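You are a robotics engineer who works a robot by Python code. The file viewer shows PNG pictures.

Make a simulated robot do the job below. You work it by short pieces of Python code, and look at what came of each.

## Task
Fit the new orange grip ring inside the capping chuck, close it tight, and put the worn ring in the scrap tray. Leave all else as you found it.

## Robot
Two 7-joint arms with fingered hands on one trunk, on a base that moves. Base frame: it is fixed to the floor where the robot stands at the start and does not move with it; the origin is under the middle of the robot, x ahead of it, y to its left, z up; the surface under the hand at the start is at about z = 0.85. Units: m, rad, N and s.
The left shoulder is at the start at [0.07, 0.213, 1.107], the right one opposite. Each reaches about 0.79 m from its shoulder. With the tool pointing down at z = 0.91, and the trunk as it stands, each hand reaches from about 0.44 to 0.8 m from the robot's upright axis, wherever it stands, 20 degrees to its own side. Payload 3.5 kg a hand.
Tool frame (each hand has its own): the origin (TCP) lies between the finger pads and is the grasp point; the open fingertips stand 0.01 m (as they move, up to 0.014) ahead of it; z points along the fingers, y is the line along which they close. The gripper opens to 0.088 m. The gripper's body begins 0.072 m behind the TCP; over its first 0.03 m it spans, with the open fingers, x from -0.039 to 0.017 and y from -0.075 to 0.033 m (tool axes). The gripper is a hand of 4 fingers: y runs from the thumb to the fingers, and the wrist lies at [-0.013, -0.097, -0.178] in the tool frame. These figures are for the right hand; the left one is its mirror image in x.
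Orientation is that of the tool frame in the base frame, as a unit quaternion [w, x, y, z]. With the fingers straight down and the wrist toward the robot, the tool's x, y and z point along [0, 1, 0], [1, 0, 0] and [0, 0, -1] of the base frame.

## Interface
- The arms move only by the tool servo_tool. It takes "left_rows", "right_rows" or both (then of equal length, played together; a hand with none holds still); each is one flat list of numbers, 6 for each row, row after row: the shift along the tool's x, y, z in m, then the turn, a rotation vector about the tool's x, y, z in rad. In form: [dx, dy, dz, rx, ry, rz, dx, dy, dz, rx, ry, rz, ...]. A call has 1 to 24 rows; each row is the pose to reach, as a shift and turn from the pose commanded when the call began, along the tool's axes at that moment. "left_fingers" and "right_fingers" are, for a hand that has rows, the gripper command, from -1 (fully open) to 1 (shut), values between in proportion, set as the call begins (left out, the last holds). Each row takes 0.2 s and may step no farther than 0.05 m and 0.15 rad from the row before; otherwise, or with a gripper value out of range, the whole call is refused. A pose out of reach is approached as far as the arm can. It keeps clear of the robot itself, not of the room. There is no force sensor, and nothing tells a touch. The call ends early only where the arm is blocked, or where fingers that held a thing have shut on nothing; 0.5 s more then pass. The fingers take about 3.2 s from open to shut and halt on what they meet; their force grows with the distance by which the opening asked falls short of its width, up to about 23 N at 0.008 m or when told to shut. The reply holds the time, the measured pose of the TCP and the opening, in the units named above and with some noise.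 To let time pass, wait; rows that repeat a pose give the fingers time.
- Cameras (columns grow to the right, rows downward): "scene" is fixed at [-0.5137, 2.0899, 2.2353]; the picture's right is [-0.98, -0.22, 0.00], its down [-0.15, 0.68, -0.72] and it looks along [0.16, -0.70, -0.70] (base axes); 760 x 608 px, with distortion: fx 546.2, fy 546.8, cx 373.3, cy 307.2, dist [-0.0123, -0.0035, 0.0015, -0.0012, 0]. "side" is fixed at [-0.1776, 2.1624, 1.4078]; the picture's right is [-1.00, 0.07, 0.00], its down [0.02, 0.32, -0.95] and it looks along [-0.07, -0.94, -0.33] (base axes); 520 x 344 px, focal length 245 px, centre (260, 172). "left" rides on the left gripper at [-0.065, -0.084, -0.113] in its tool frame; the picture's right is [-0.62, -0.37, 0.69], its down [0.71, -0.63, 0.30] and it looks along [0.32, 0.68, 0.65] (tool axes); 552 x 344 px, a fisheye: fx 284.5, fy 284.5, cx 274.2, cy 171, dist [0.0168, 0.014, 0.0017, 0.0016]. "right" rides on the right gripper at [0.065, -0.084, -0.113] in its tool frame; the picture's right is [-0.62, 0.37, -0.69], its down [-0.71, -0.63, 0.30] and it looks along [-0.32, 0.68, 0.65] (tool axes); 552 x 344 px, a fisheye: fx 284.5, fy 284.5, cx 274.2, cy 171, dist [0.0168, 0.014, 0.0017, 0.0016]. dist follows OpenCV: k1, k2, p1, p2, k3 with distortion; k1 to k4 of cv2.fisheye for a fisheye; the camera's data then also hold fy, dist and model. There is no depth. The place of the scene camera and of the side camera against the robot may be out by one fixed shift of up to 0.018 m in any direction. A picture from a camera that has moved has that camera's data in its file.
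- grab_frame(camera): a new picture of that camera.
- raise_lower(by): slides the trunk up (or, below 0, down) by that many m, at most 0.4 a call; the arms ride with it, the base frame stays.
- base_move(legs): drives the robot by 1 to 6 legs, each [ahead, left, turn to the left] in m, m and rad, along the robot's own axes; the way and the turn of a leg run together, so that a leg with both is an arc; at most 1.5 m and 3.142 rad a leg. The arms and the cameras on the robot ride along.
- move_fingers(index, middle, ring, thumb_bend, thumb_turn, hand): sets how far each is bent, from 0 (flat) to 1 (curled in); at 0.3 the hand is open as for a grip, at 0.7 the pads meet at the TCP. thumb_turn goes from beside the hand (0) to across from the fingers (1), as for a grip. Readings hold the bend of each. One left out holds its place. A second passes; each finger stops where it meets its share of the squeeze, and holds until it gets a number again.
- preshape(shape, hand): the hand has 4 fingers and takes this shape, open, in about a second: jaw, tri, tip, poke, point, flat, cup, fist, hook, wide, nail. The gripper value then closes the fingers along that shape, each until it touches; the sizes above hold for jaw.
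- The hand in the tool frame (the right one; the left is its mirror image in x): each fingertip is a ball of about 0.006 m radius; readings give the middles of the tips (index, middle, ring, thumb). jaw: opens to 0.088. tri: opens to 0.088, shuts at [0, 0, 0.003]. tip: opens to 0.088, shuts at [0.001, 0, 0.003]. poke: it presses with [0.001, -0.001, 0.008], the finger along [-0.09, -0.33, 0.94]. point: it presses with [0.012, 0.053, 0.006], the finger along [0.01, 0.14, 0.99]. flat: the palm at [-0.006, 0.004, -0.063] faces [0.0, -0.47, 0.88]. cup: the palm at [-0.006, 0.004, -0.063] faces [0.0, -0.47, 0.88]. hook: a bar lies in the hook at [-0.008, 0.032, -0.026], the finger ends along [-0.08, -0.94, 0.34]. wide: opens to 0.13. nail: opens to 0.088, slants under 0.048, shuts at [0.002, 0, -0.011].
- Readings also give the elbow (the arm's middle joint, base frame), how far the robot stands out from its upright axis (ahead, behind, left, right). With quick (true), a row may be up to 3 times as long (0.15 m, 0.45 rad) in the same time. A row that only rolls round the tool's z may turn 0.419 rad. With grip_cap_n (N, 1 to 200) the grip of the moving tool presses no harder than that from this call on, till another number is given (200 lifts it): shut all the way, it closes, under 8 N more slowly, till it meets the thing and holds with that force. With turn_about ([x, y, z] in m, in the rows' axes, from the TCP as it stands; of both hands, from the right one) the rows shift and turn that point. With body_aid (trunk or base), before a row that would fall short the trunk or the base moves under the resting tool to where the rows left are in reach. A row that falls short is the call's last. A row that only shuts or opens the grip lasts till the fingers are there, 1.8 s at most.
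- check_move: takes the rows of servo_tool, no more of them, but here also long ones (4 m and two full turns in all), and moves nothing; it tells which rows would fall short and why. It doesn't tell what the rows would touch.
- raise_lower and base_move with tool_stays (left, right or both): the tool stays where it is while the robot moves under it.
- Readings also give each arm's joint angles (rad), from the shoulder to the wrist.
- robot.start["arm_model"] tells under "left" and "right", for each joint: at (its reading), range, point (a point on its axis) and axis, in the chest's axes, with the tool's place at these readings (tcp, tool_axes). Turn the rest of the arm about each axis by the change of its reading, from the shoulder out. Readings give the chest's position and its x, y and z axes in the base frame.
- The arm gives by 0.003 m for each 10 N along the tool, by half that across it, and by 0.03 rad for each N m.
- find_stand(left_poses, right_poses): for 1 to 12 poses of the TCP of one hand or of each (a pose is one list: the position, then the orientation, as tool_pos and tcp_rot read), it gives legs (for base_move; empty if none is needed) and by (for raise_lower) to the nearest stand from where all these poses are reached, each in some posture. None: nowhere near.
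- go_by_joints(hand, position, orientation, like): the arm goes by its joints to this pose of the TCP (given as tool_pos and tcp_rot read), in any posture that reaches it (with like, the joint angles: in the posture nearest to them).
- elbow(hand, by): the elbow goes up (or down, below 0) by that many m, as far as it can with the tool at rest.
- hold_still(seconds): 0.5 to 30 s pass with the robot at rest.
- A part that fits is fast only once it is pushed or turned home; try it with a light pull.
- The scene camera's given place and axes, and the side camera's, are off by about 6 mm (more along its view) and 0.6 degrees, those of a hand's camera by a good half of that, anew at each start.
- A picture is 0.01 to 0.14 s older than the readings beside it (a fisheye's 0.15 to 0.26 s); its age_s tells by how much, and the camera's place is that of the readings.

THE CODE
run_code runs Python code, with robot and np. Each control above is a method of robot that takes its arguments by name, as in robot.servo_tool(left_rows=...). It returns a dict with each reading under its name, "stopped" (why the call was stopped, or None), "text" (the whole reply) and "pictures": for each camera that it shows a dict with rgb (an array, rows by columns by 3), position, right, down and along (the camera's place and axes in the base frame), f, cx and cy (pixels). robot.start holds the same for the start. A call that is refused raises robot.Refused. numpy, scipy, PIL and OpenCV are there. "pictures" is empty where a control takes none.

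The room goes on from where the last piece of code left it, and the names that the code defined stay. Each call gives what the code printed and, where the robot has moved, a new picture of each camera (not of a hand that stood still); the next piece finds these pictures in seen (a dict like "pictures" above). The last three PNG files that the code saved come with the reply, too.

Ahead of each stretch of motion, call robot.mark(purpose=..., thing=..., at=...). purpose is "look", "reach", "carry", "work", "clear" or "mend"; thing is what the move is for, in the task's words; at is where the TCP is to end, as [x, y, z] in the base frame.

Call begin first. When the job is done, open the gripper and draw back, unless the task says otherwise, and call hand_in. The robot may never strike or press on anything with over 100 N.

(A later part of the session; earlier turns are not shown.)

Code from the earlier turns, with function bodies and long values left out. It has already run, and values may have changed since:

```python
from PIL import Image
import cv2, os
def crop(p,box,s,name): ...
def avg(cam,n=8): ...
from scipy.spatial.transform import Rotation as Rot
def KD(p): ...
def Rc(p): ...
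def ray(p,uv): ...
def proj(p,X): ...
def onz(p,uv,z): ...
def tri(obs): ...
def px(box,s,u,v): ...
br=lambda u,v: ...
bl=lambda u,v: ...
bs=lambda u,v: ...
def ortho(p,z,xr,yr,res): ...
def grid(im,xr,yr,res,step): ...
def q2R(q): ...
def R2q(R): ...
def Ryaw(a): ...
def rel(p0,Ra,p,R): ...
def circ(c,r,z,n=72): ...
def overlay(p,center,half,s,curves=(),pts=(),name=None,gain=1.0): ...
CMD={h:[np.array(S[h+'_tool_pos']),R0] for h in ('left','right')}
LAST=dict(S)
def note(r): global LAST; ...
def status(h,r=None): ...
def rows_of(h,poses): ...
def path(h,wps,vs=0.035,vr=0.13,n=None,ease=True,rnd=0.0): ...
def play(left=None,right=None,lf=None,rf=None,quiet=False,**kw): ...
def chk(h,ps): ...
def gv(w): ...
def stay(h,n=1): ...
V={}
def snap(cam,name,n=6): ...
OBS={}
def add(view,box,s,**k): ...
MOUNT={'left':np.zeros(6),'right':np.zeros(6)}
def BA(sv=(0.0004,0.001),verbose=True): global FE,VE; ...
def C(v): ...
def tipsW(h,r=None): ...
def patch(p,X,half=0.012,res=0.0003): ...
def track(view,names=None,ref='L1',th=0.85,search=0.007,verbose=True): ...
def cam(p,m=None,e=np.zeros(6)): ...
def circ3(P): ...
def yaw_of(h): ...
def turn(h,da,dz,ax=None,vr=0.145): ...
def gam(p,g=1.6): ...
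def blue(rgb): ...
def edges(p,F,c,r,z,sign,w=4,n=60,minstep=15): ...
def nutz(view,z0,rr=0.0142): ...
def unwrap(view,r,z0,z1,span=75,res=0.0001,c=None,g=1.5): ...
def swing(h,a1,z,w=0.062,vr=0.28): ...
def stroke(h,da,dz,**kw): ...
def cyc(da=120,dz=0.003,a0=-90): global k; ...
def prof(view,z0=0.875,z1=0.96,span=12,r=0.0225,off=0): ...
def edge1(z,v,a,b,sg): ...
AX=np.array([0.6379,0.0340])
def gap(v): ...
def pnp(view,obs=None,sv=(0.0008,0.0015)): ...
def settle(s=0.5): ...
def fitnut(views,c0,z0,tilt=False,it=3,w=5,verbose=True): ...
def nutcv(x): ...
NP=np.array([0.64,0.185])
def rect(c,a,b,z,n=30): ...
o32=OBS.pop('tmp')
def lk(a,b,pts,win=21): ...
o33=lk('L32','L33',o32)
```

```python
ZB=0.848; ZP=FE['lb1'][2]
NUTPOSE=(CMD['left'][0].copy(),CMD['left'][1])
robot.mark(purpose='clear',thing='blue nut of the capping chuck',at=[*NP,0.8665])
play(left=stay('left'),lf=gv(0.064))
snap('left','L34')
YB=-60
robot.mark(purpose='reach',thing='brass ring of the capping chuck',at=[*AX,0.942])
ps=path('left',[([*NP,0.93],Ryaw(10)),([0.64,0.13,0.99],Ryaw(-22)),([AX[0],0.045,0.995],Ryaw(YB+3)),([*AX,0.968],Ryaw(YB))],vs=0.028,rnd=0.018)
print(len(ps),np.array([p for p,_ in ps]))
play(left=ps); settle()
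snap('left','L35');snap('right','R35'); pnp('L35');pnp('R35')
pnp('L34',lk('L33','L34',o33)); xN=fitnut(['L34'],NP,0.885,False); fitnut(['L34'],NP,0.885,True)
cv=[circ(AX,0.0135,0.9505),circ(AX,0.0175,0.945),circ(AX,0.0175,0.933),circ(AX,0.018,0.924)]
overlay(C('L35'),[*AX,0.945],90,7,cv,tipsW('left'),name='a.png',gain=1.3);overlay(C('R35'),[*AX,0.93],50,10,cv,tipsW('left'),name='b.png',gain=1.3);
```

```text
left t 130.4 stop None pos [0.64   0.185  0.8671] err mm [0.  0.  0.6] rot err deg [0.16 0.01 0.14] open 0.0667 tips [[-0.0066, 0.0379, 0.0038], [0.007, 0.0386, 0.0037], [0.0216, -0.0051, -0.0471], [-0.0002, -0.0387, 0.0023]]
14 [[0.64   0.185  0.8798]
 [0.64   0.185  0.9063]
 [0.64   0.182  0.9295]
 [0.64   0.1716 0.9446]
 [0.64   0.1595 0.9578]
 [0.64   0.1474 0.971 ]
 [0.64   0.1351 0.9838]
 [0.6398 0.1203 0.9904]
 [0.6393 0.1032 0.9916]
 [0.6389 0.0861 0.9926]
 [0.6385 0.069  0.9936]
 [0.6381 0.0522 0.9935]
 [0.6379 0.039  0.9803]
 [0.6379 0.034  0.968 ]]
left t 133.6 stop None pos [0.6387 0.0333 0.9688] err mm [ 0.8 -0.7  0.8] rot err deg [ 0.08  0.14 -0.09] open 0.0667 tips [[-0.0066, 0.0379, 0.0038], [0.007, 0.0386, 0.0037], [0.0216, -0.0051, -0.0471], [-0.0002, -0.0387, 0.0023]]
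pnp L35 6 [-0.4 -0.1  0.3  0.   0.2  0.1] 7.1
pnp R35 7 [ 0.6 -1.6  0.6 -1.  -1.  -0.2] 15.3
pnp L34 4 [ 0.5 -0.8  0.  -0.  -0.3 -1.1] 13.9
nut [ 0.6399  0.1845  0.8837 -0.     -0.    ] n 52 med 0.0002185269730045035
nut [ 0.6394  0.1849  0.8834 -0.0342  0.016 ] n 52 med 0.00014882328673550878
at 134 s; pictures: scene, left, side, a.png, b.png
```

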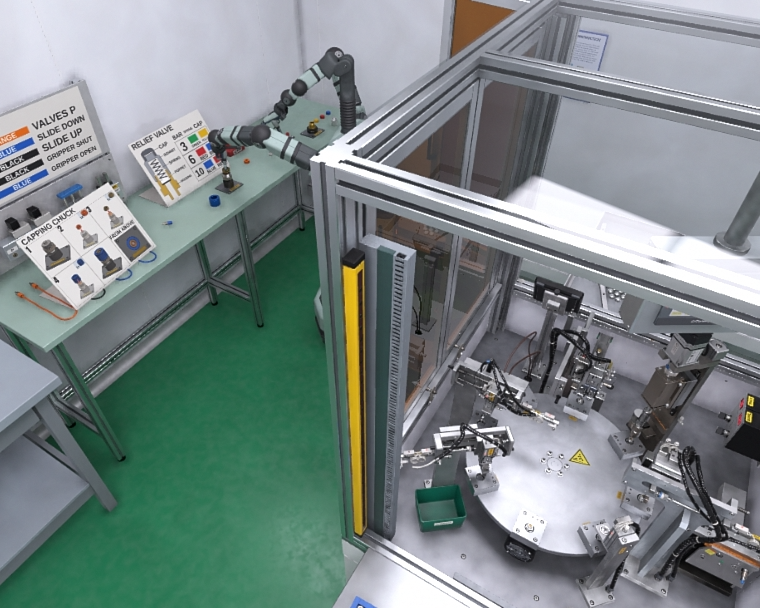

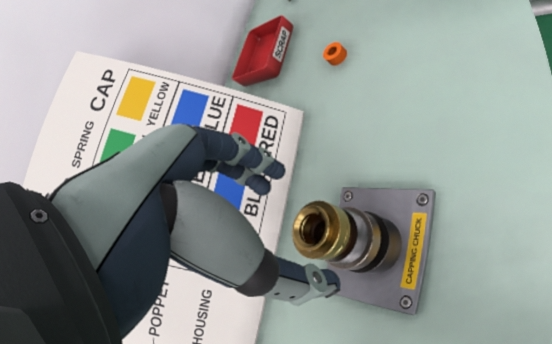

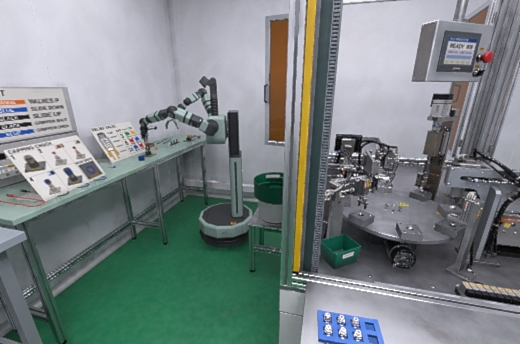

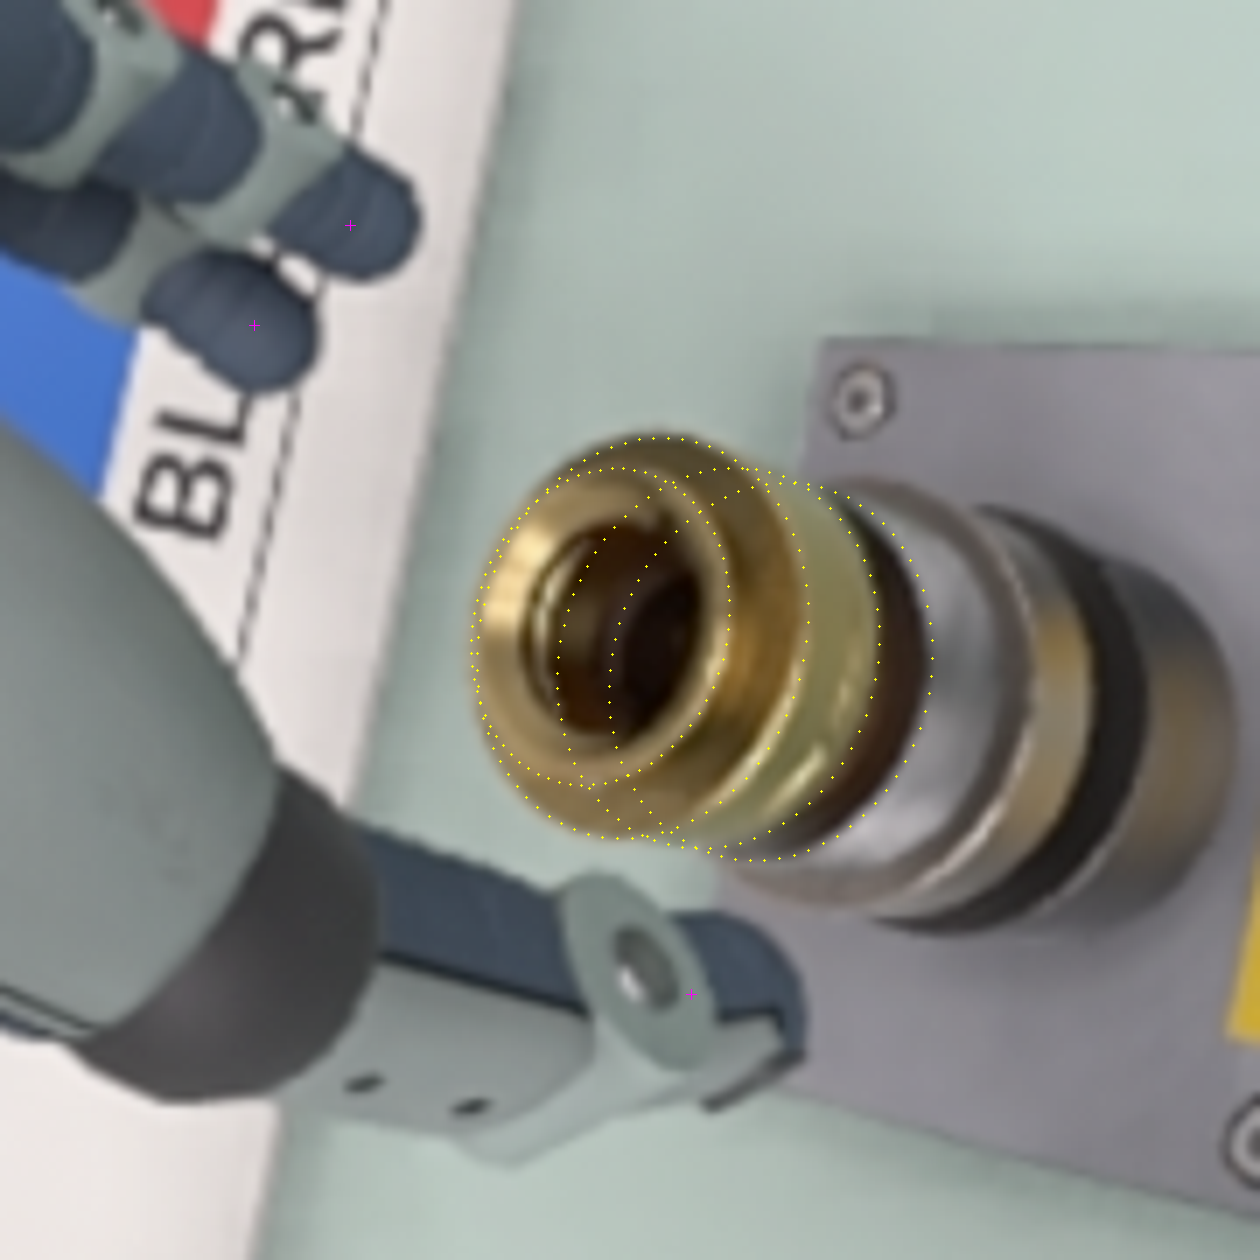

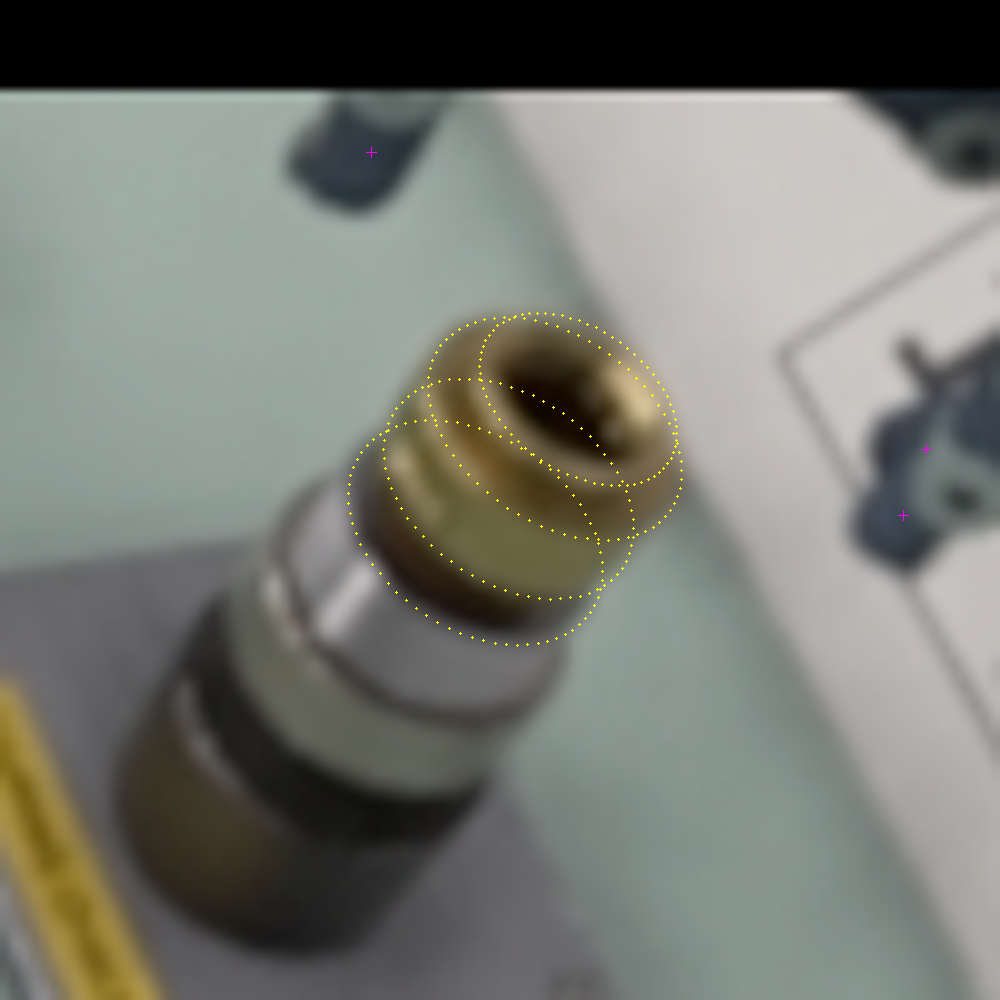

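```python
ZBR=0.9418
robot.mark(purpose='reach',thing='brass ring of the capping chuck',at=[0.6377,0.0346,ZBR])
play(left=path('left',[([0.6377,0.0346,ZBR],Ryaw(YB))],vs=0.01),lf=gv(0.048))
snap('left','L36');pnp('L36')
play(left=stay('left'),lf=1,grip_cap_n=12); print(circ3(tipsW('left')[[0,1,3]]))
snap('left','L37');snap('right','R37'); pnp('L37');pnp('R37')
overlay(C('L37'),[*AX,0.94],90,7,cv,tipsW('left'),name='a.png',gain=1.3);overlay(C('R37'),[*AX,0.93],50,10,cv,tipsW('left'),name='b.png',gain=1.3);
crop(V['L35'],(220,0,360,100),9,'c.png')
```

```text
left t 135.5 stop None pos [0.6384 0.0336 0.9416] err mm [ 0.7 -1.  -0.2] rot err deg [ 0.08  0.14 -0.09] open 0.0469 tips [[-0.0076, 0.0296, 0.0027], [0.007, 0.0293, 0.0033], [0.0213, -0.0059, -0.0462], [0.001, -0.0303, 0.003]]
pnp L36 6 [-0.7 -0.9  0.7 -0.1  0.3  0.2] 13.6
left t 137.2 stop None pos [0.6385 0.0338 0.9417] err mm [ 0.8 -0.8 -0.1] rot err deg [ 0.08  0.14 -0.09] open 0.0293 tips [[-0.0079, 0.0202, 0.003], [0.0064, 0.0194, 0.0026], [0.0209, -0.0058, -0.0501], [0.0001, -0.0226, 0.0023]]
(array([0.6364, 0.0336]), np.float64(0.021864436173170923))
pnp L37 7 [-0.7 -0.3  0.8  0.   0.3  1. ] 15.0
pnp R37 7 [ 0.5 -1.6  0.7 -0.8 -0.6 -0.7] 15.0
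at 137 s; pictures: scene, left, side, a.png, b.png, c.png
```

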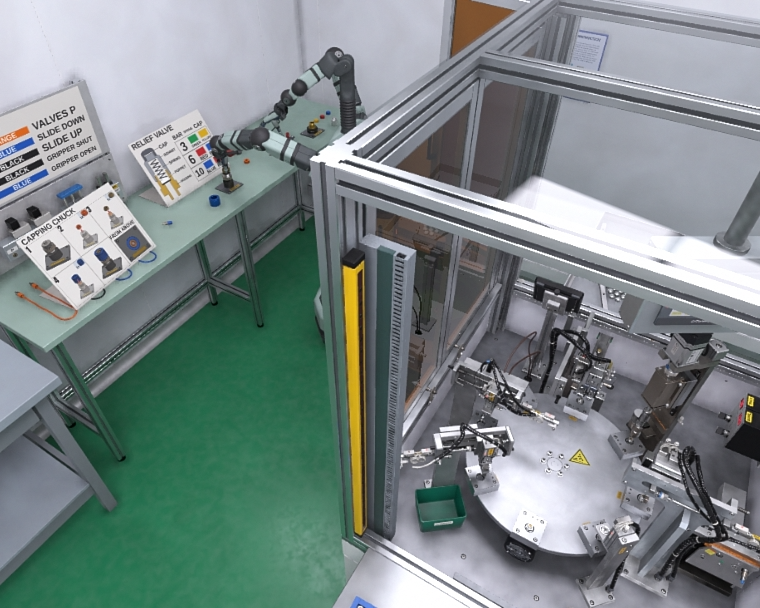

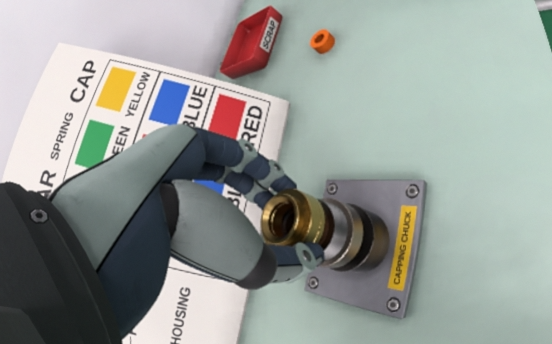

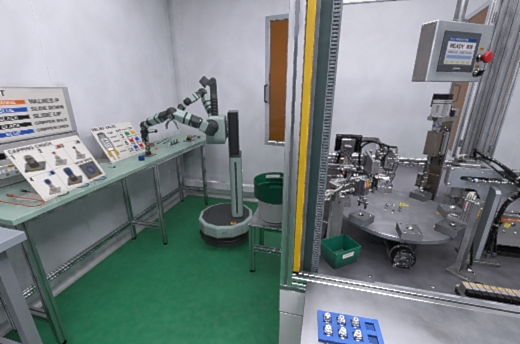

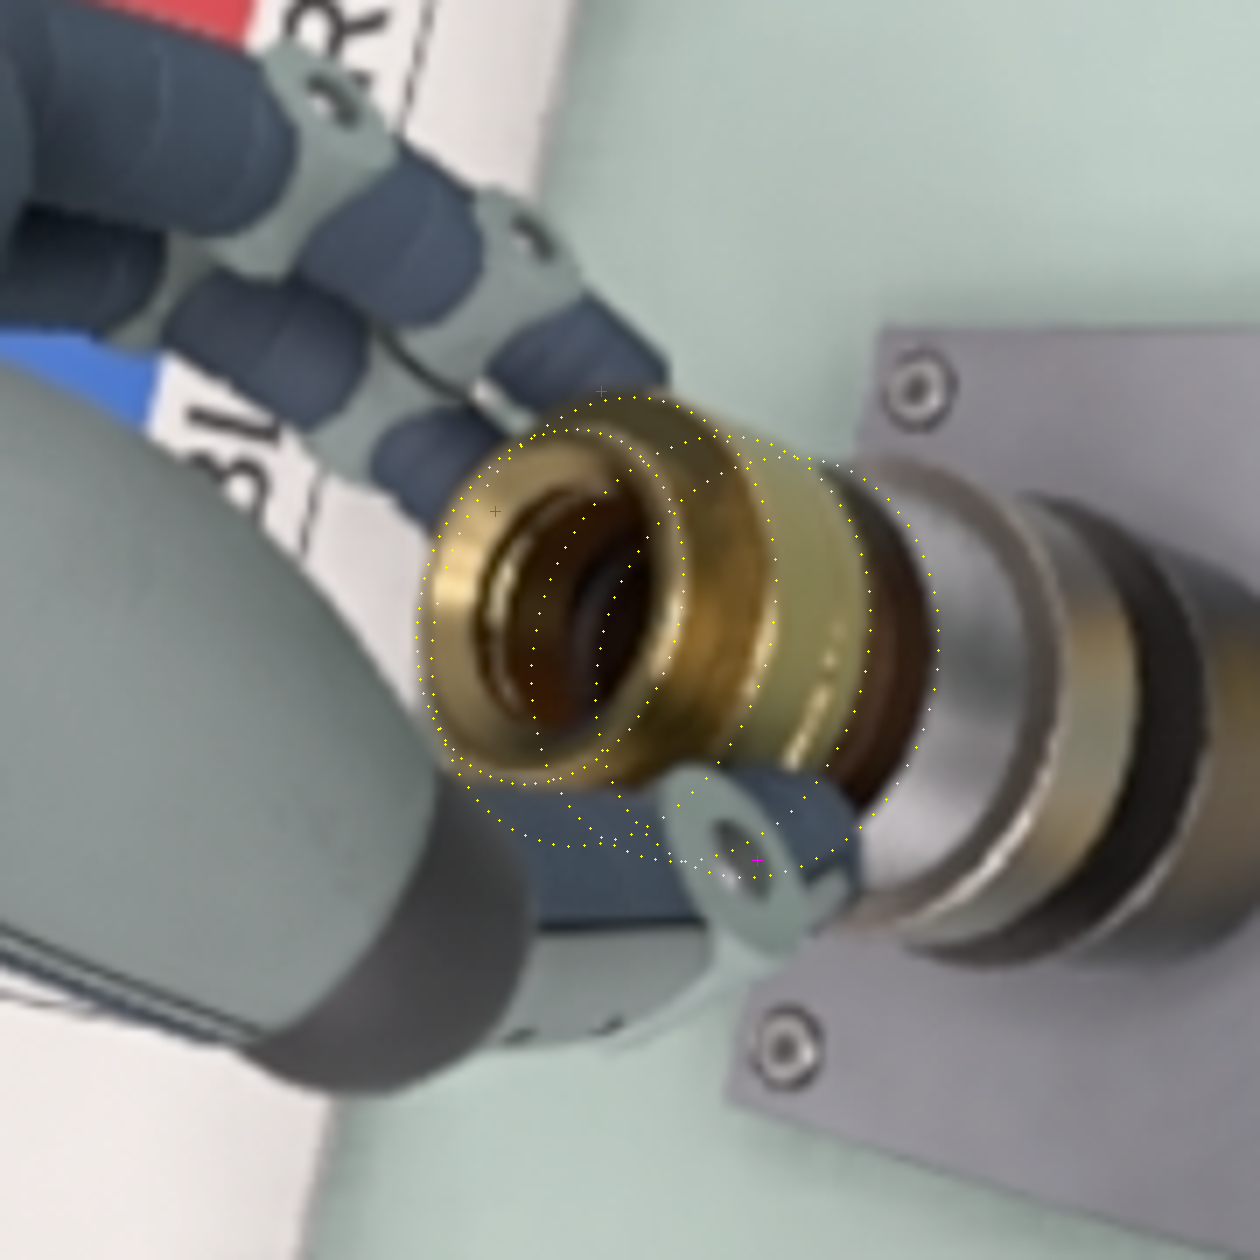

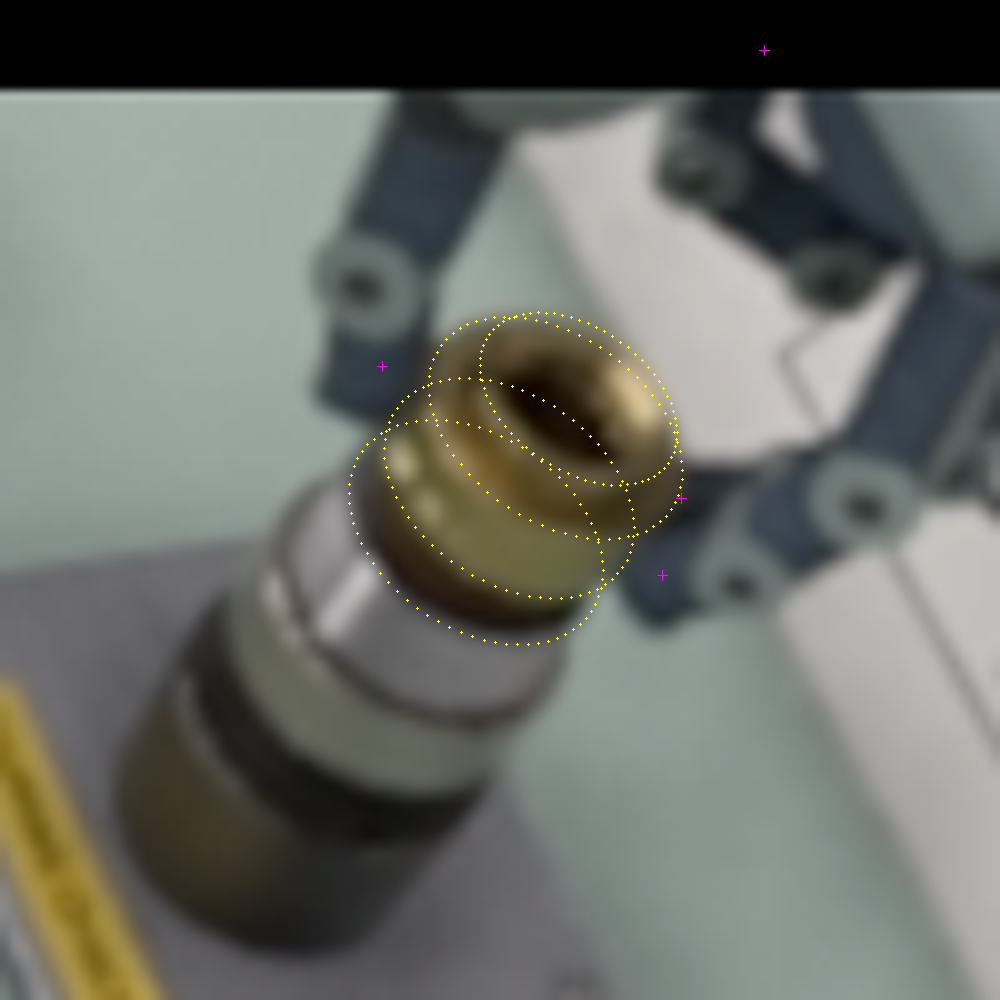

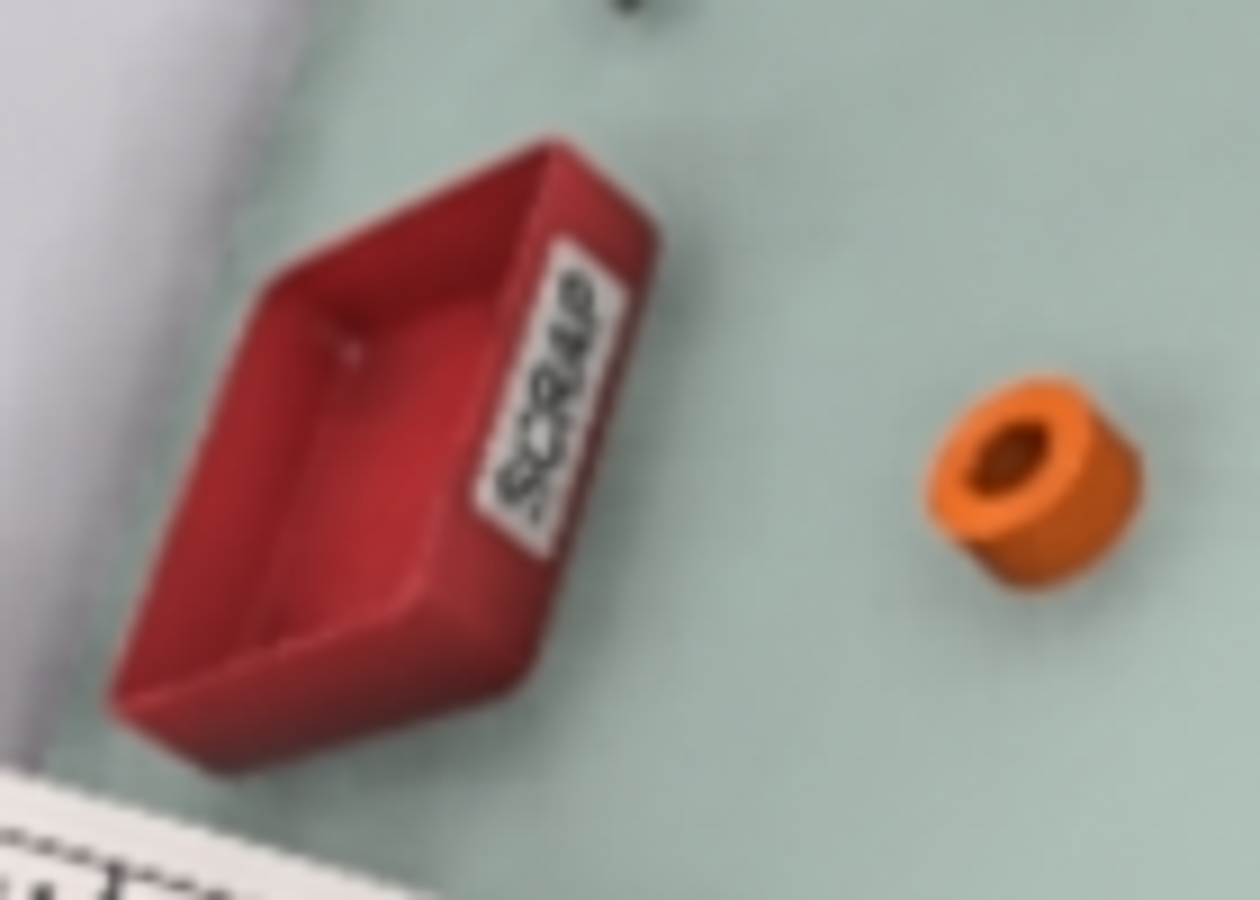

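```python
BRPOSE=(CMD['left'][0].copy(),CMD['left'][1])
LW=np.array([0.655,0.18,0.975])
robot.mark(purpose='carry',thing='brass ring of the capping chuck',at=LW.tolist())
def chain(h,first,wps,**kw):
    s=CMD[h]; CMD[h]=list(first[-1])
    try: return first+path(h,wps,**kw)
    finally: CMD[h]=s
p0,Rn=BRPOSE
ps=chain('left',[(p0+[0,0,z],Rn) for z in (0.002,0.006,0.012,0.020)],[(p0+[0,0.004,0.036],Rn),(LW,Rn)],vs=0.028,rnd=0.015)
play(left=ps)
robot.mark(purpose='reach',thing='worn ring',at=[*AX,0.935])
r=robot.preshape(shape='tri',hand='right'); note(r); status('right')
snap('left','L38');snap('right','R38'); pnp('L38');pnp('R38')
cv=[circ(AX,0.014,0.940),circ(AX,0.014,0.924),circ(AX,0.018,0.924)]
overlay(C('L38'),[*AX,0.925],45,12,cv,name='a.png',gain=1.5);overlay(C('R38'),[*AX,0.93],35,14,cv,name='b.png',gain=1.5);
tc=[(553,137),(268,285),(107,706),(420,595)]
for z in (0.873,0.878,0.883): print(z,np.array([onz(C('L35'),px((220,0),9,*q),z) for q in tc]))
print([onz(C('L35'),px((220,0),9,*q),ZB) for q in [(663,232),(528,685),(225,778)]])
Image.fromarray(np.hstack([np.array(Image.fromarray(gam(V[n],1.3)).crop((230,150,360,290)).resize((650,700),Image.BICUBIC)) for n in ('L37','L38')])).save('c.png')
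```

```text
left t 140.5 stop None pos [0.6533 0.1799 0.9762] err mm [-1.7 -0.1  1.2] rot err deg [ 0.08  0.14 -0.09] open 0.0283 tips [[-0.007, 0.0203, 0.0035], [0.0064, 0.0194, 0.0026], [0.0205, -0.0036, -0.0555], [-0.0004, -0.0208, 0.0018]]
right t 141.4 stop None pos [ 0.4547 -0.1157  1.0606] err mm [-0.3  0.9 -0.9] rot err deg [0.   0.16 0.  ] open 0.0863 tips [[0.0074, 0.0488, 0.0022], [-0.0074, 0.05, 0.0027], [-0.0214, -0.006, -0.0404], [0.0001, -0.0497, 0.0011]]
pnp L38 7 [ 0.8  0.6 -0.7  0.7 -0.4 -0.3] 4.9
pnp R38 6 [ 1.1 -1.5  0.1 -1.4 -0.5 -0.5] 13.8
0.873 [[ 0.7196 -0.3466  0.873 ]
 [ 0.7991 -0.3743  0.873 ]
 [ 0.8381 -0.2755  0.873 ]
 [ 0.7529 -0.2423  0.873 ]]
0.878 [[ 0.7154 -0.3366  0.878 ]
 [ 0.793  -0.3636  0.878 ]
 [ 0.831  -0.2672  0.878 ]
 [ 0.7479 -0.2347  0.878 ]]
0.883 [[ 0.7111 -0.3265  0.883 ]
 [ 0.7869 -0.3529  0.883 ]
 [ 0.824  -0.2588  0.883 ]
 [ 0.7428 -0.2272  0.883 ]]
[array([ 0.7149, -0.3363,  0.848 ]), array([ 0.7518, -0.238 ,  0.848 ]), array([ 0.8313, -0.2679,  0.848 ])]
at 141 s; pictures: scene, left, side, a.png, b.png, c.png
```

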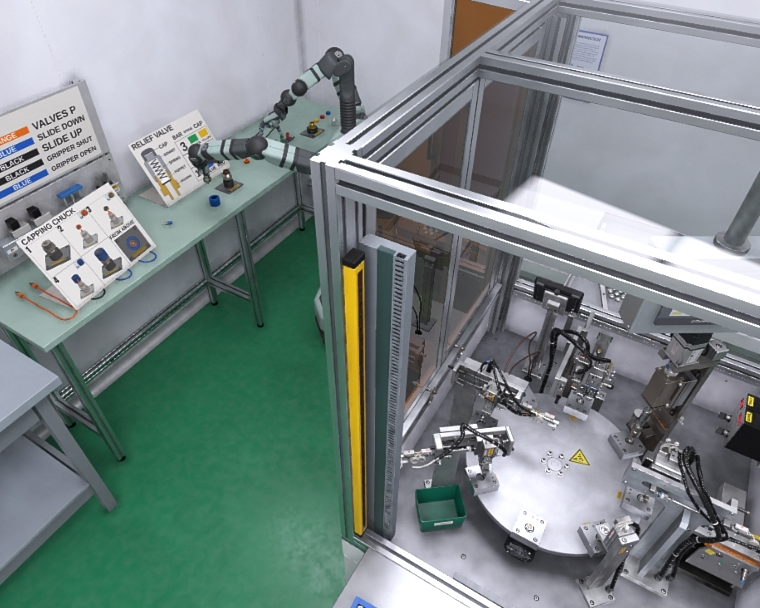

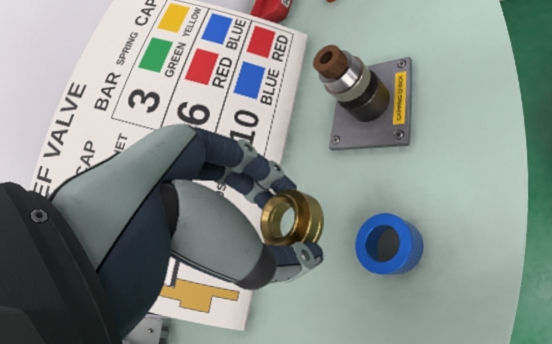

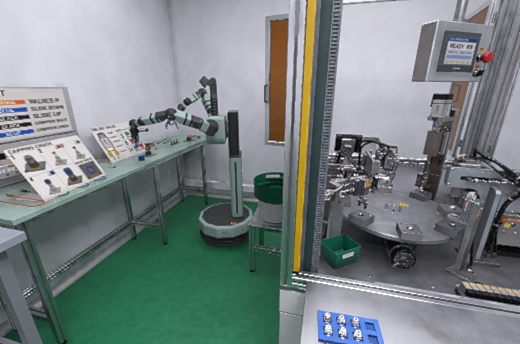

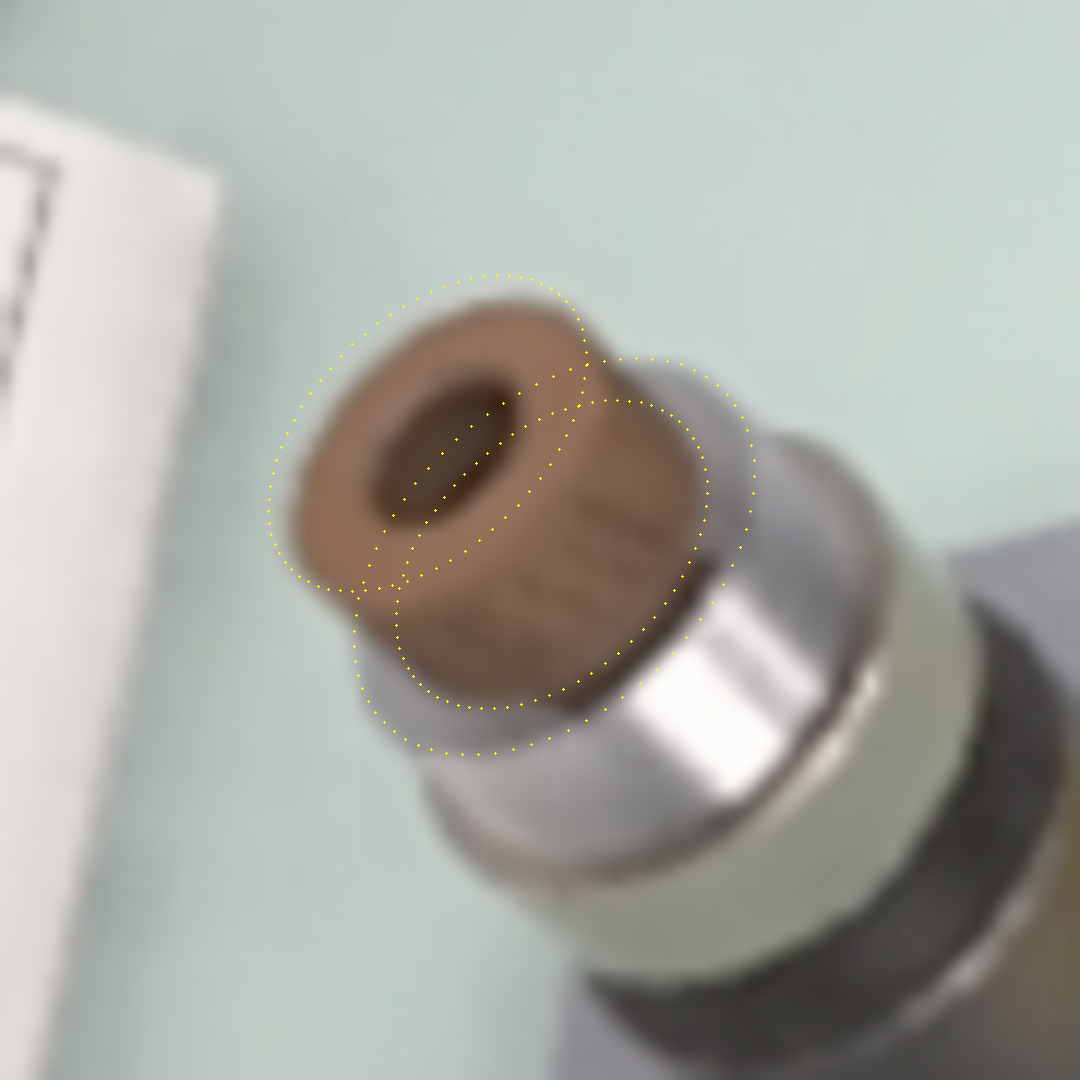

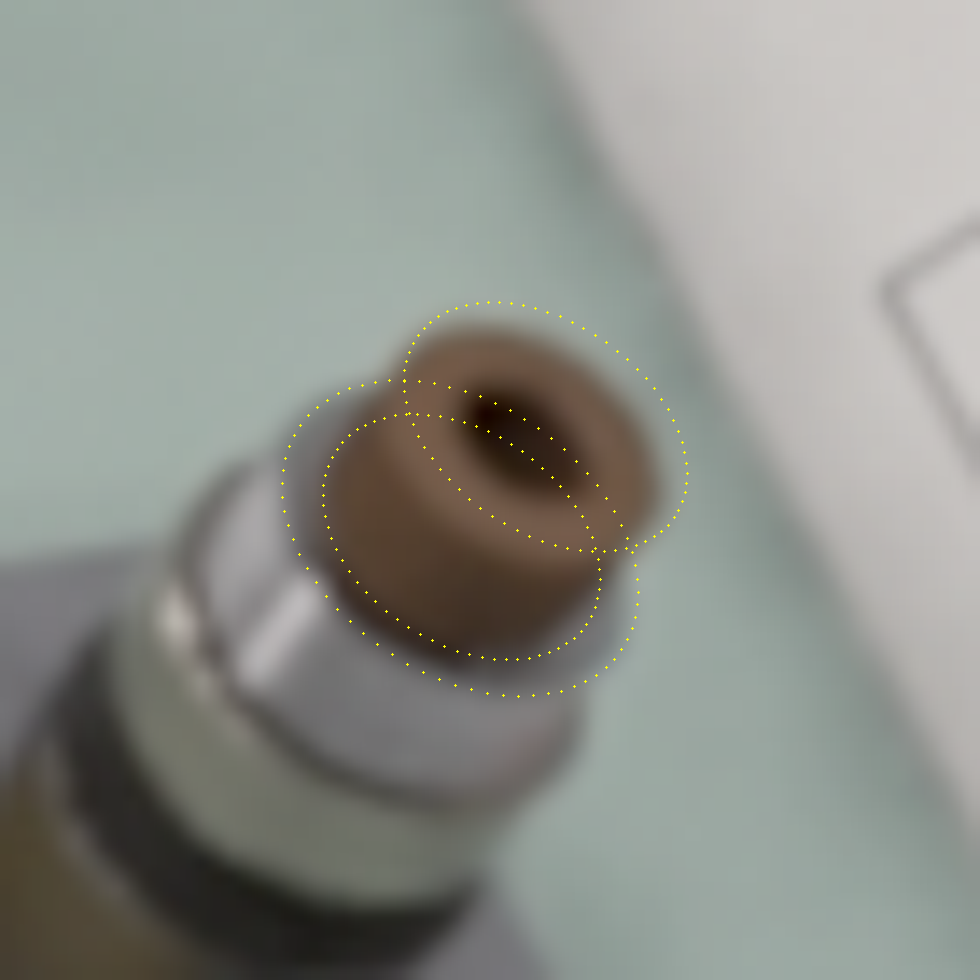

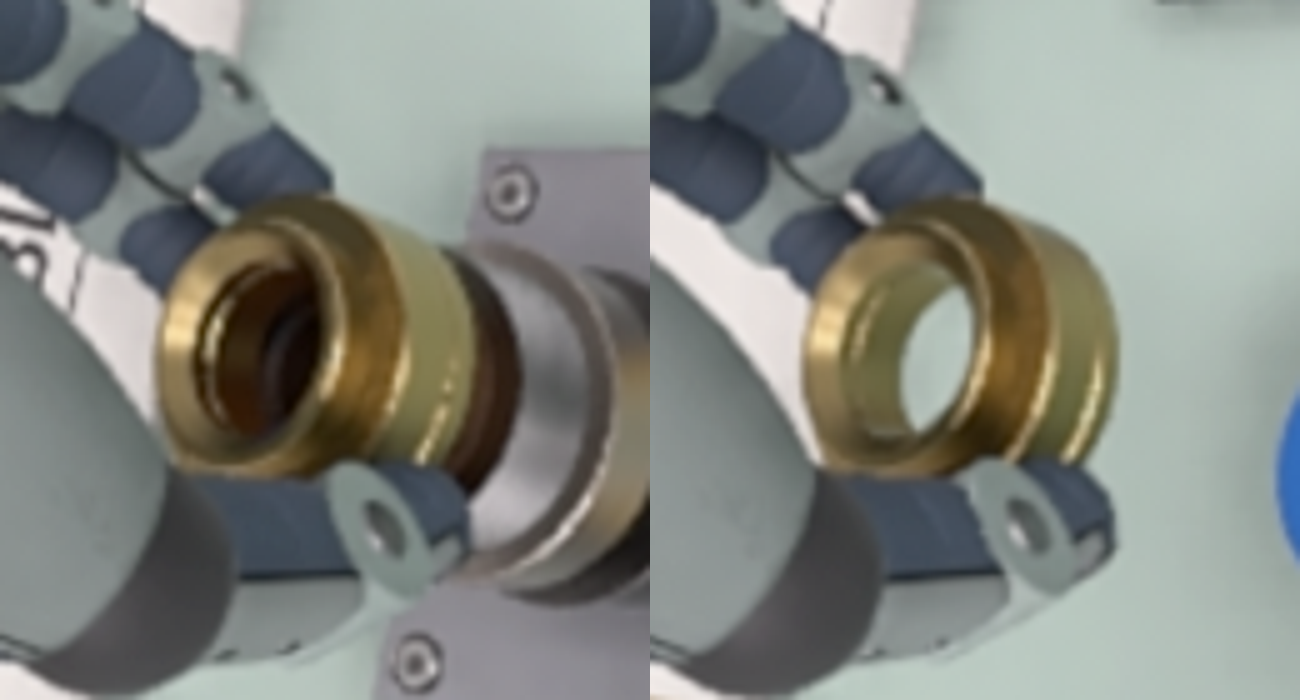

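```python
TR=np.array([0.772,-0.300]); YR=25
def Rt(yaw,pitch): return Rot.from_euler('z',-7,degrees=True)*Rot.from_euler('y',-pitch,degrees=True)*Rot.from_euler('z',7,degrees=True)*Ryaw(yaw)
for yw,pt in ((25,0),(0,0),(25,10),(25,15),(10,10)):
    ps=[(np.array([*AX,0.97]),Ryaw(YR)),(np.array([*AX,0.935]),Ryaw(YR)),(np.array([*AX,0.97]),Ryaw(YR)),(np.array([0.66,-0.2,0.97]),Ryaw(YR)),(np.array([*TR,0.92]),Rt(yw,pt)),(np.array([*TR,0.866]),Rt(yw,pt)),(np.array([0.647,-0.201,0.92]),Ryaw(YR)),(np.array([0.647,-0.201,0.858]),Ryaw(YR))]
    print(yw,pt); chk('right',ps)
# board's top corners
print(tri([(C('L35'),(76,52)),(C('R1'),(404,51))]),tri([(C('L35'),(303,112)),(C('R1'),br(780,686))]))
print(LAST['left_elbow'],LAST['right_elbow'])
```

```text
25 0
right hand would fall short: row 5, 6, 7 (row 5: the arm is stretched; short by 0.048 m and 0.0 rad; another posture of the arm reaches the last pose; with body_aid the robot looks for a place from which the rows are in reach)
right fingertips at the last pose, as now bent (base frame): [[0.686, -0.174, 0.857], [0.693, -0.186, 0.856], [0.648, -0.222, 0.9], [0.599, -0.222, 0.858]]
0 0
right hand would fall short: row 5, 6 (row 5: the arm is stretched; short by 0.025 m and 0.07 rad; another posture of the arm reaches the last pose; with body_aid the robot looks for a place from which the rows are in reach)
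right fingertips at the last pose, as now bent (base frame): [[0.686, -0.174, 0.857], [0.693, -0.186, 0.856], [0.648, -0.222, 0.9], [0.599, -0.222, 0.858]]
25 10
right hand would fall short: row 5, 6 (row 5: the arm is stretched; short by 0.016 m and 0.017 rad; another posture of the arm reaches the last pose; with body_aid the robot looks for a place from which the rows are in reach)
right fingertips at the last pose, as now bent (base frame): [[0.686, -0.174, 0.857], [0.693, -0.186, 0.856], [0.648, -0.222, 0.9], [0.599, -0.222, 0.858]]
25 15
right hand would fall short: row 6 (row 6: the arm is stretched; short by 0.018 m and 0.0 rad; another posture of the arm reaches the last pose; with body_aid the robot looks for a place from which the rows are in reach)
right fingertips at the last pose, as now bent (base frame): [[0.686, -0.174, 0.857], [0.693, -0.186, 0.856], [0.648, -0.222, 0.9], [0.599, -0.222, 0.858]]
10 10
every row is in reach
right fingertips at the last pose, as now bent (base frame): [[0.686, -0.174, 0.857], [0.693, -0.186, 0.856], [0.648, -0.222, 0.9], [0.599, -0.222, 0.858]]
(array([ 0.848 , -0.1814,  1.1144]), [array([-0.4, -0. ]), array([-0.2,  0.2])]) (array([ 0.7077, -0.1409,  0.8533]), [array([-0.3, -0.1]), array([-0.2,  0.1])])
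[0.3299, 0.2977, 1.2226] [0.1899, -0.3126, 1.361]
at 141 s; pictures: scene, side
```

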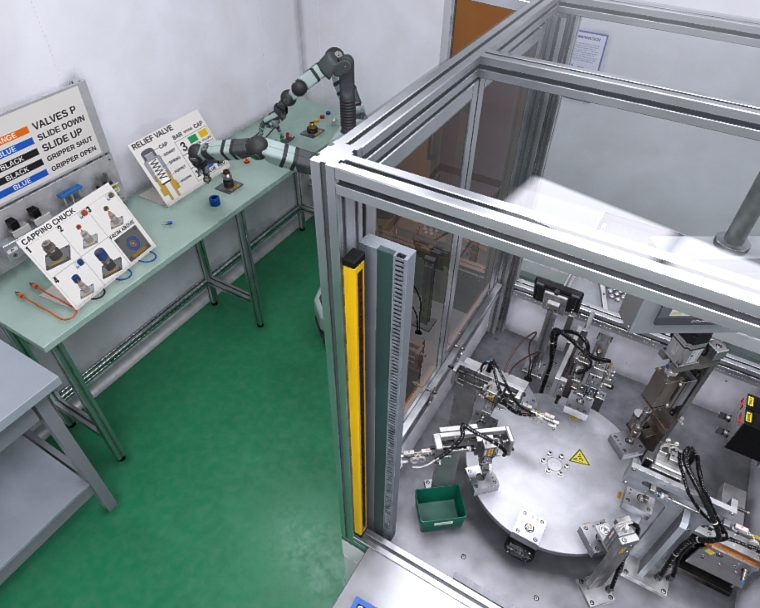

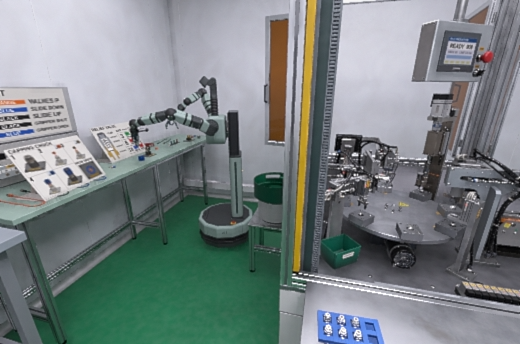

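```python
robot.mark(purpose='reach',thing='worn ring',at=[*AX,0.935])
ps=path('right',[([0.628,0.026,0.995],Ryaw(YR)),([*AX,0.960],Ryaw(YR))],vs=0.032,rnd=0.025)
play(right=ps,rf=gv(0.052)); settle()
snap('left','L39');snap('right','R39'); pnp('L39')
print(track('R39',ref='L3')); 
cv=[circ(AX,0.014,0.938),circ(AX,0.014,0.924),circ(AX,0.018,0.924)]
overlay(C('L39'),[*AX,0.935],60,9,cv,tipsW('right'),name='a.png',gain=1.3);overlay(C('R39'),[*AX,0.90],110,6,cv,list(tipsW('right'))+[FE[n] for n in FE if n!='top'],name='b.png',gain=1.5);
print(np.round(proj(C('R39'),[*AX,0.90]))-110)
```

```text
right t 144.5 stop None pos [0.6375 0.0342 0.9615] err mm [-0.4  0.2  1.5] rot err deg [-0.03 -0.25  0.07] open 0.0523 tips [[0.0068, 0.0317, 0.004], [-0.0075, 0.0316, 0.0029], [-0.0211, -0.0061, -0.0456], [0.0003, -0.0321, 0.0041]]
pnp L39 6 [ 0.8  0.8 -0.3  0.7 -0.4 -0.2] 3.7
R39 lb1 0.99 [ 1.  -0.2]
R39 lb2 0.99 [ 0.9 -0.1]
R39 lb3 0.96 [ 0.9 -0.3]
R39 lb4 0.99 [0.8 0.3]
R39 sBL 0.73 [0.9 0.3]
R39 sFL 0.72 [ 0.5 -0.5]
R39 sFR 0.9 [ 1.  -0.6]
{'lb1': array([148.4176, 281.5895]), 'lb2': array([133.2267, 284.1119]), 'lb3': array([122.2549, 204.644 ]), 'lb4': array([136.3928, 203.596 ]), 'sBL': array([203.3093, 189.697 ]), 'sFL': array([126.8688, 191.1537]), 'sFR': array([143.148 , 297.6593])}
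[ 89. 123.]
at 145 s; pictures: scene, right, side, a.png, b.png
```

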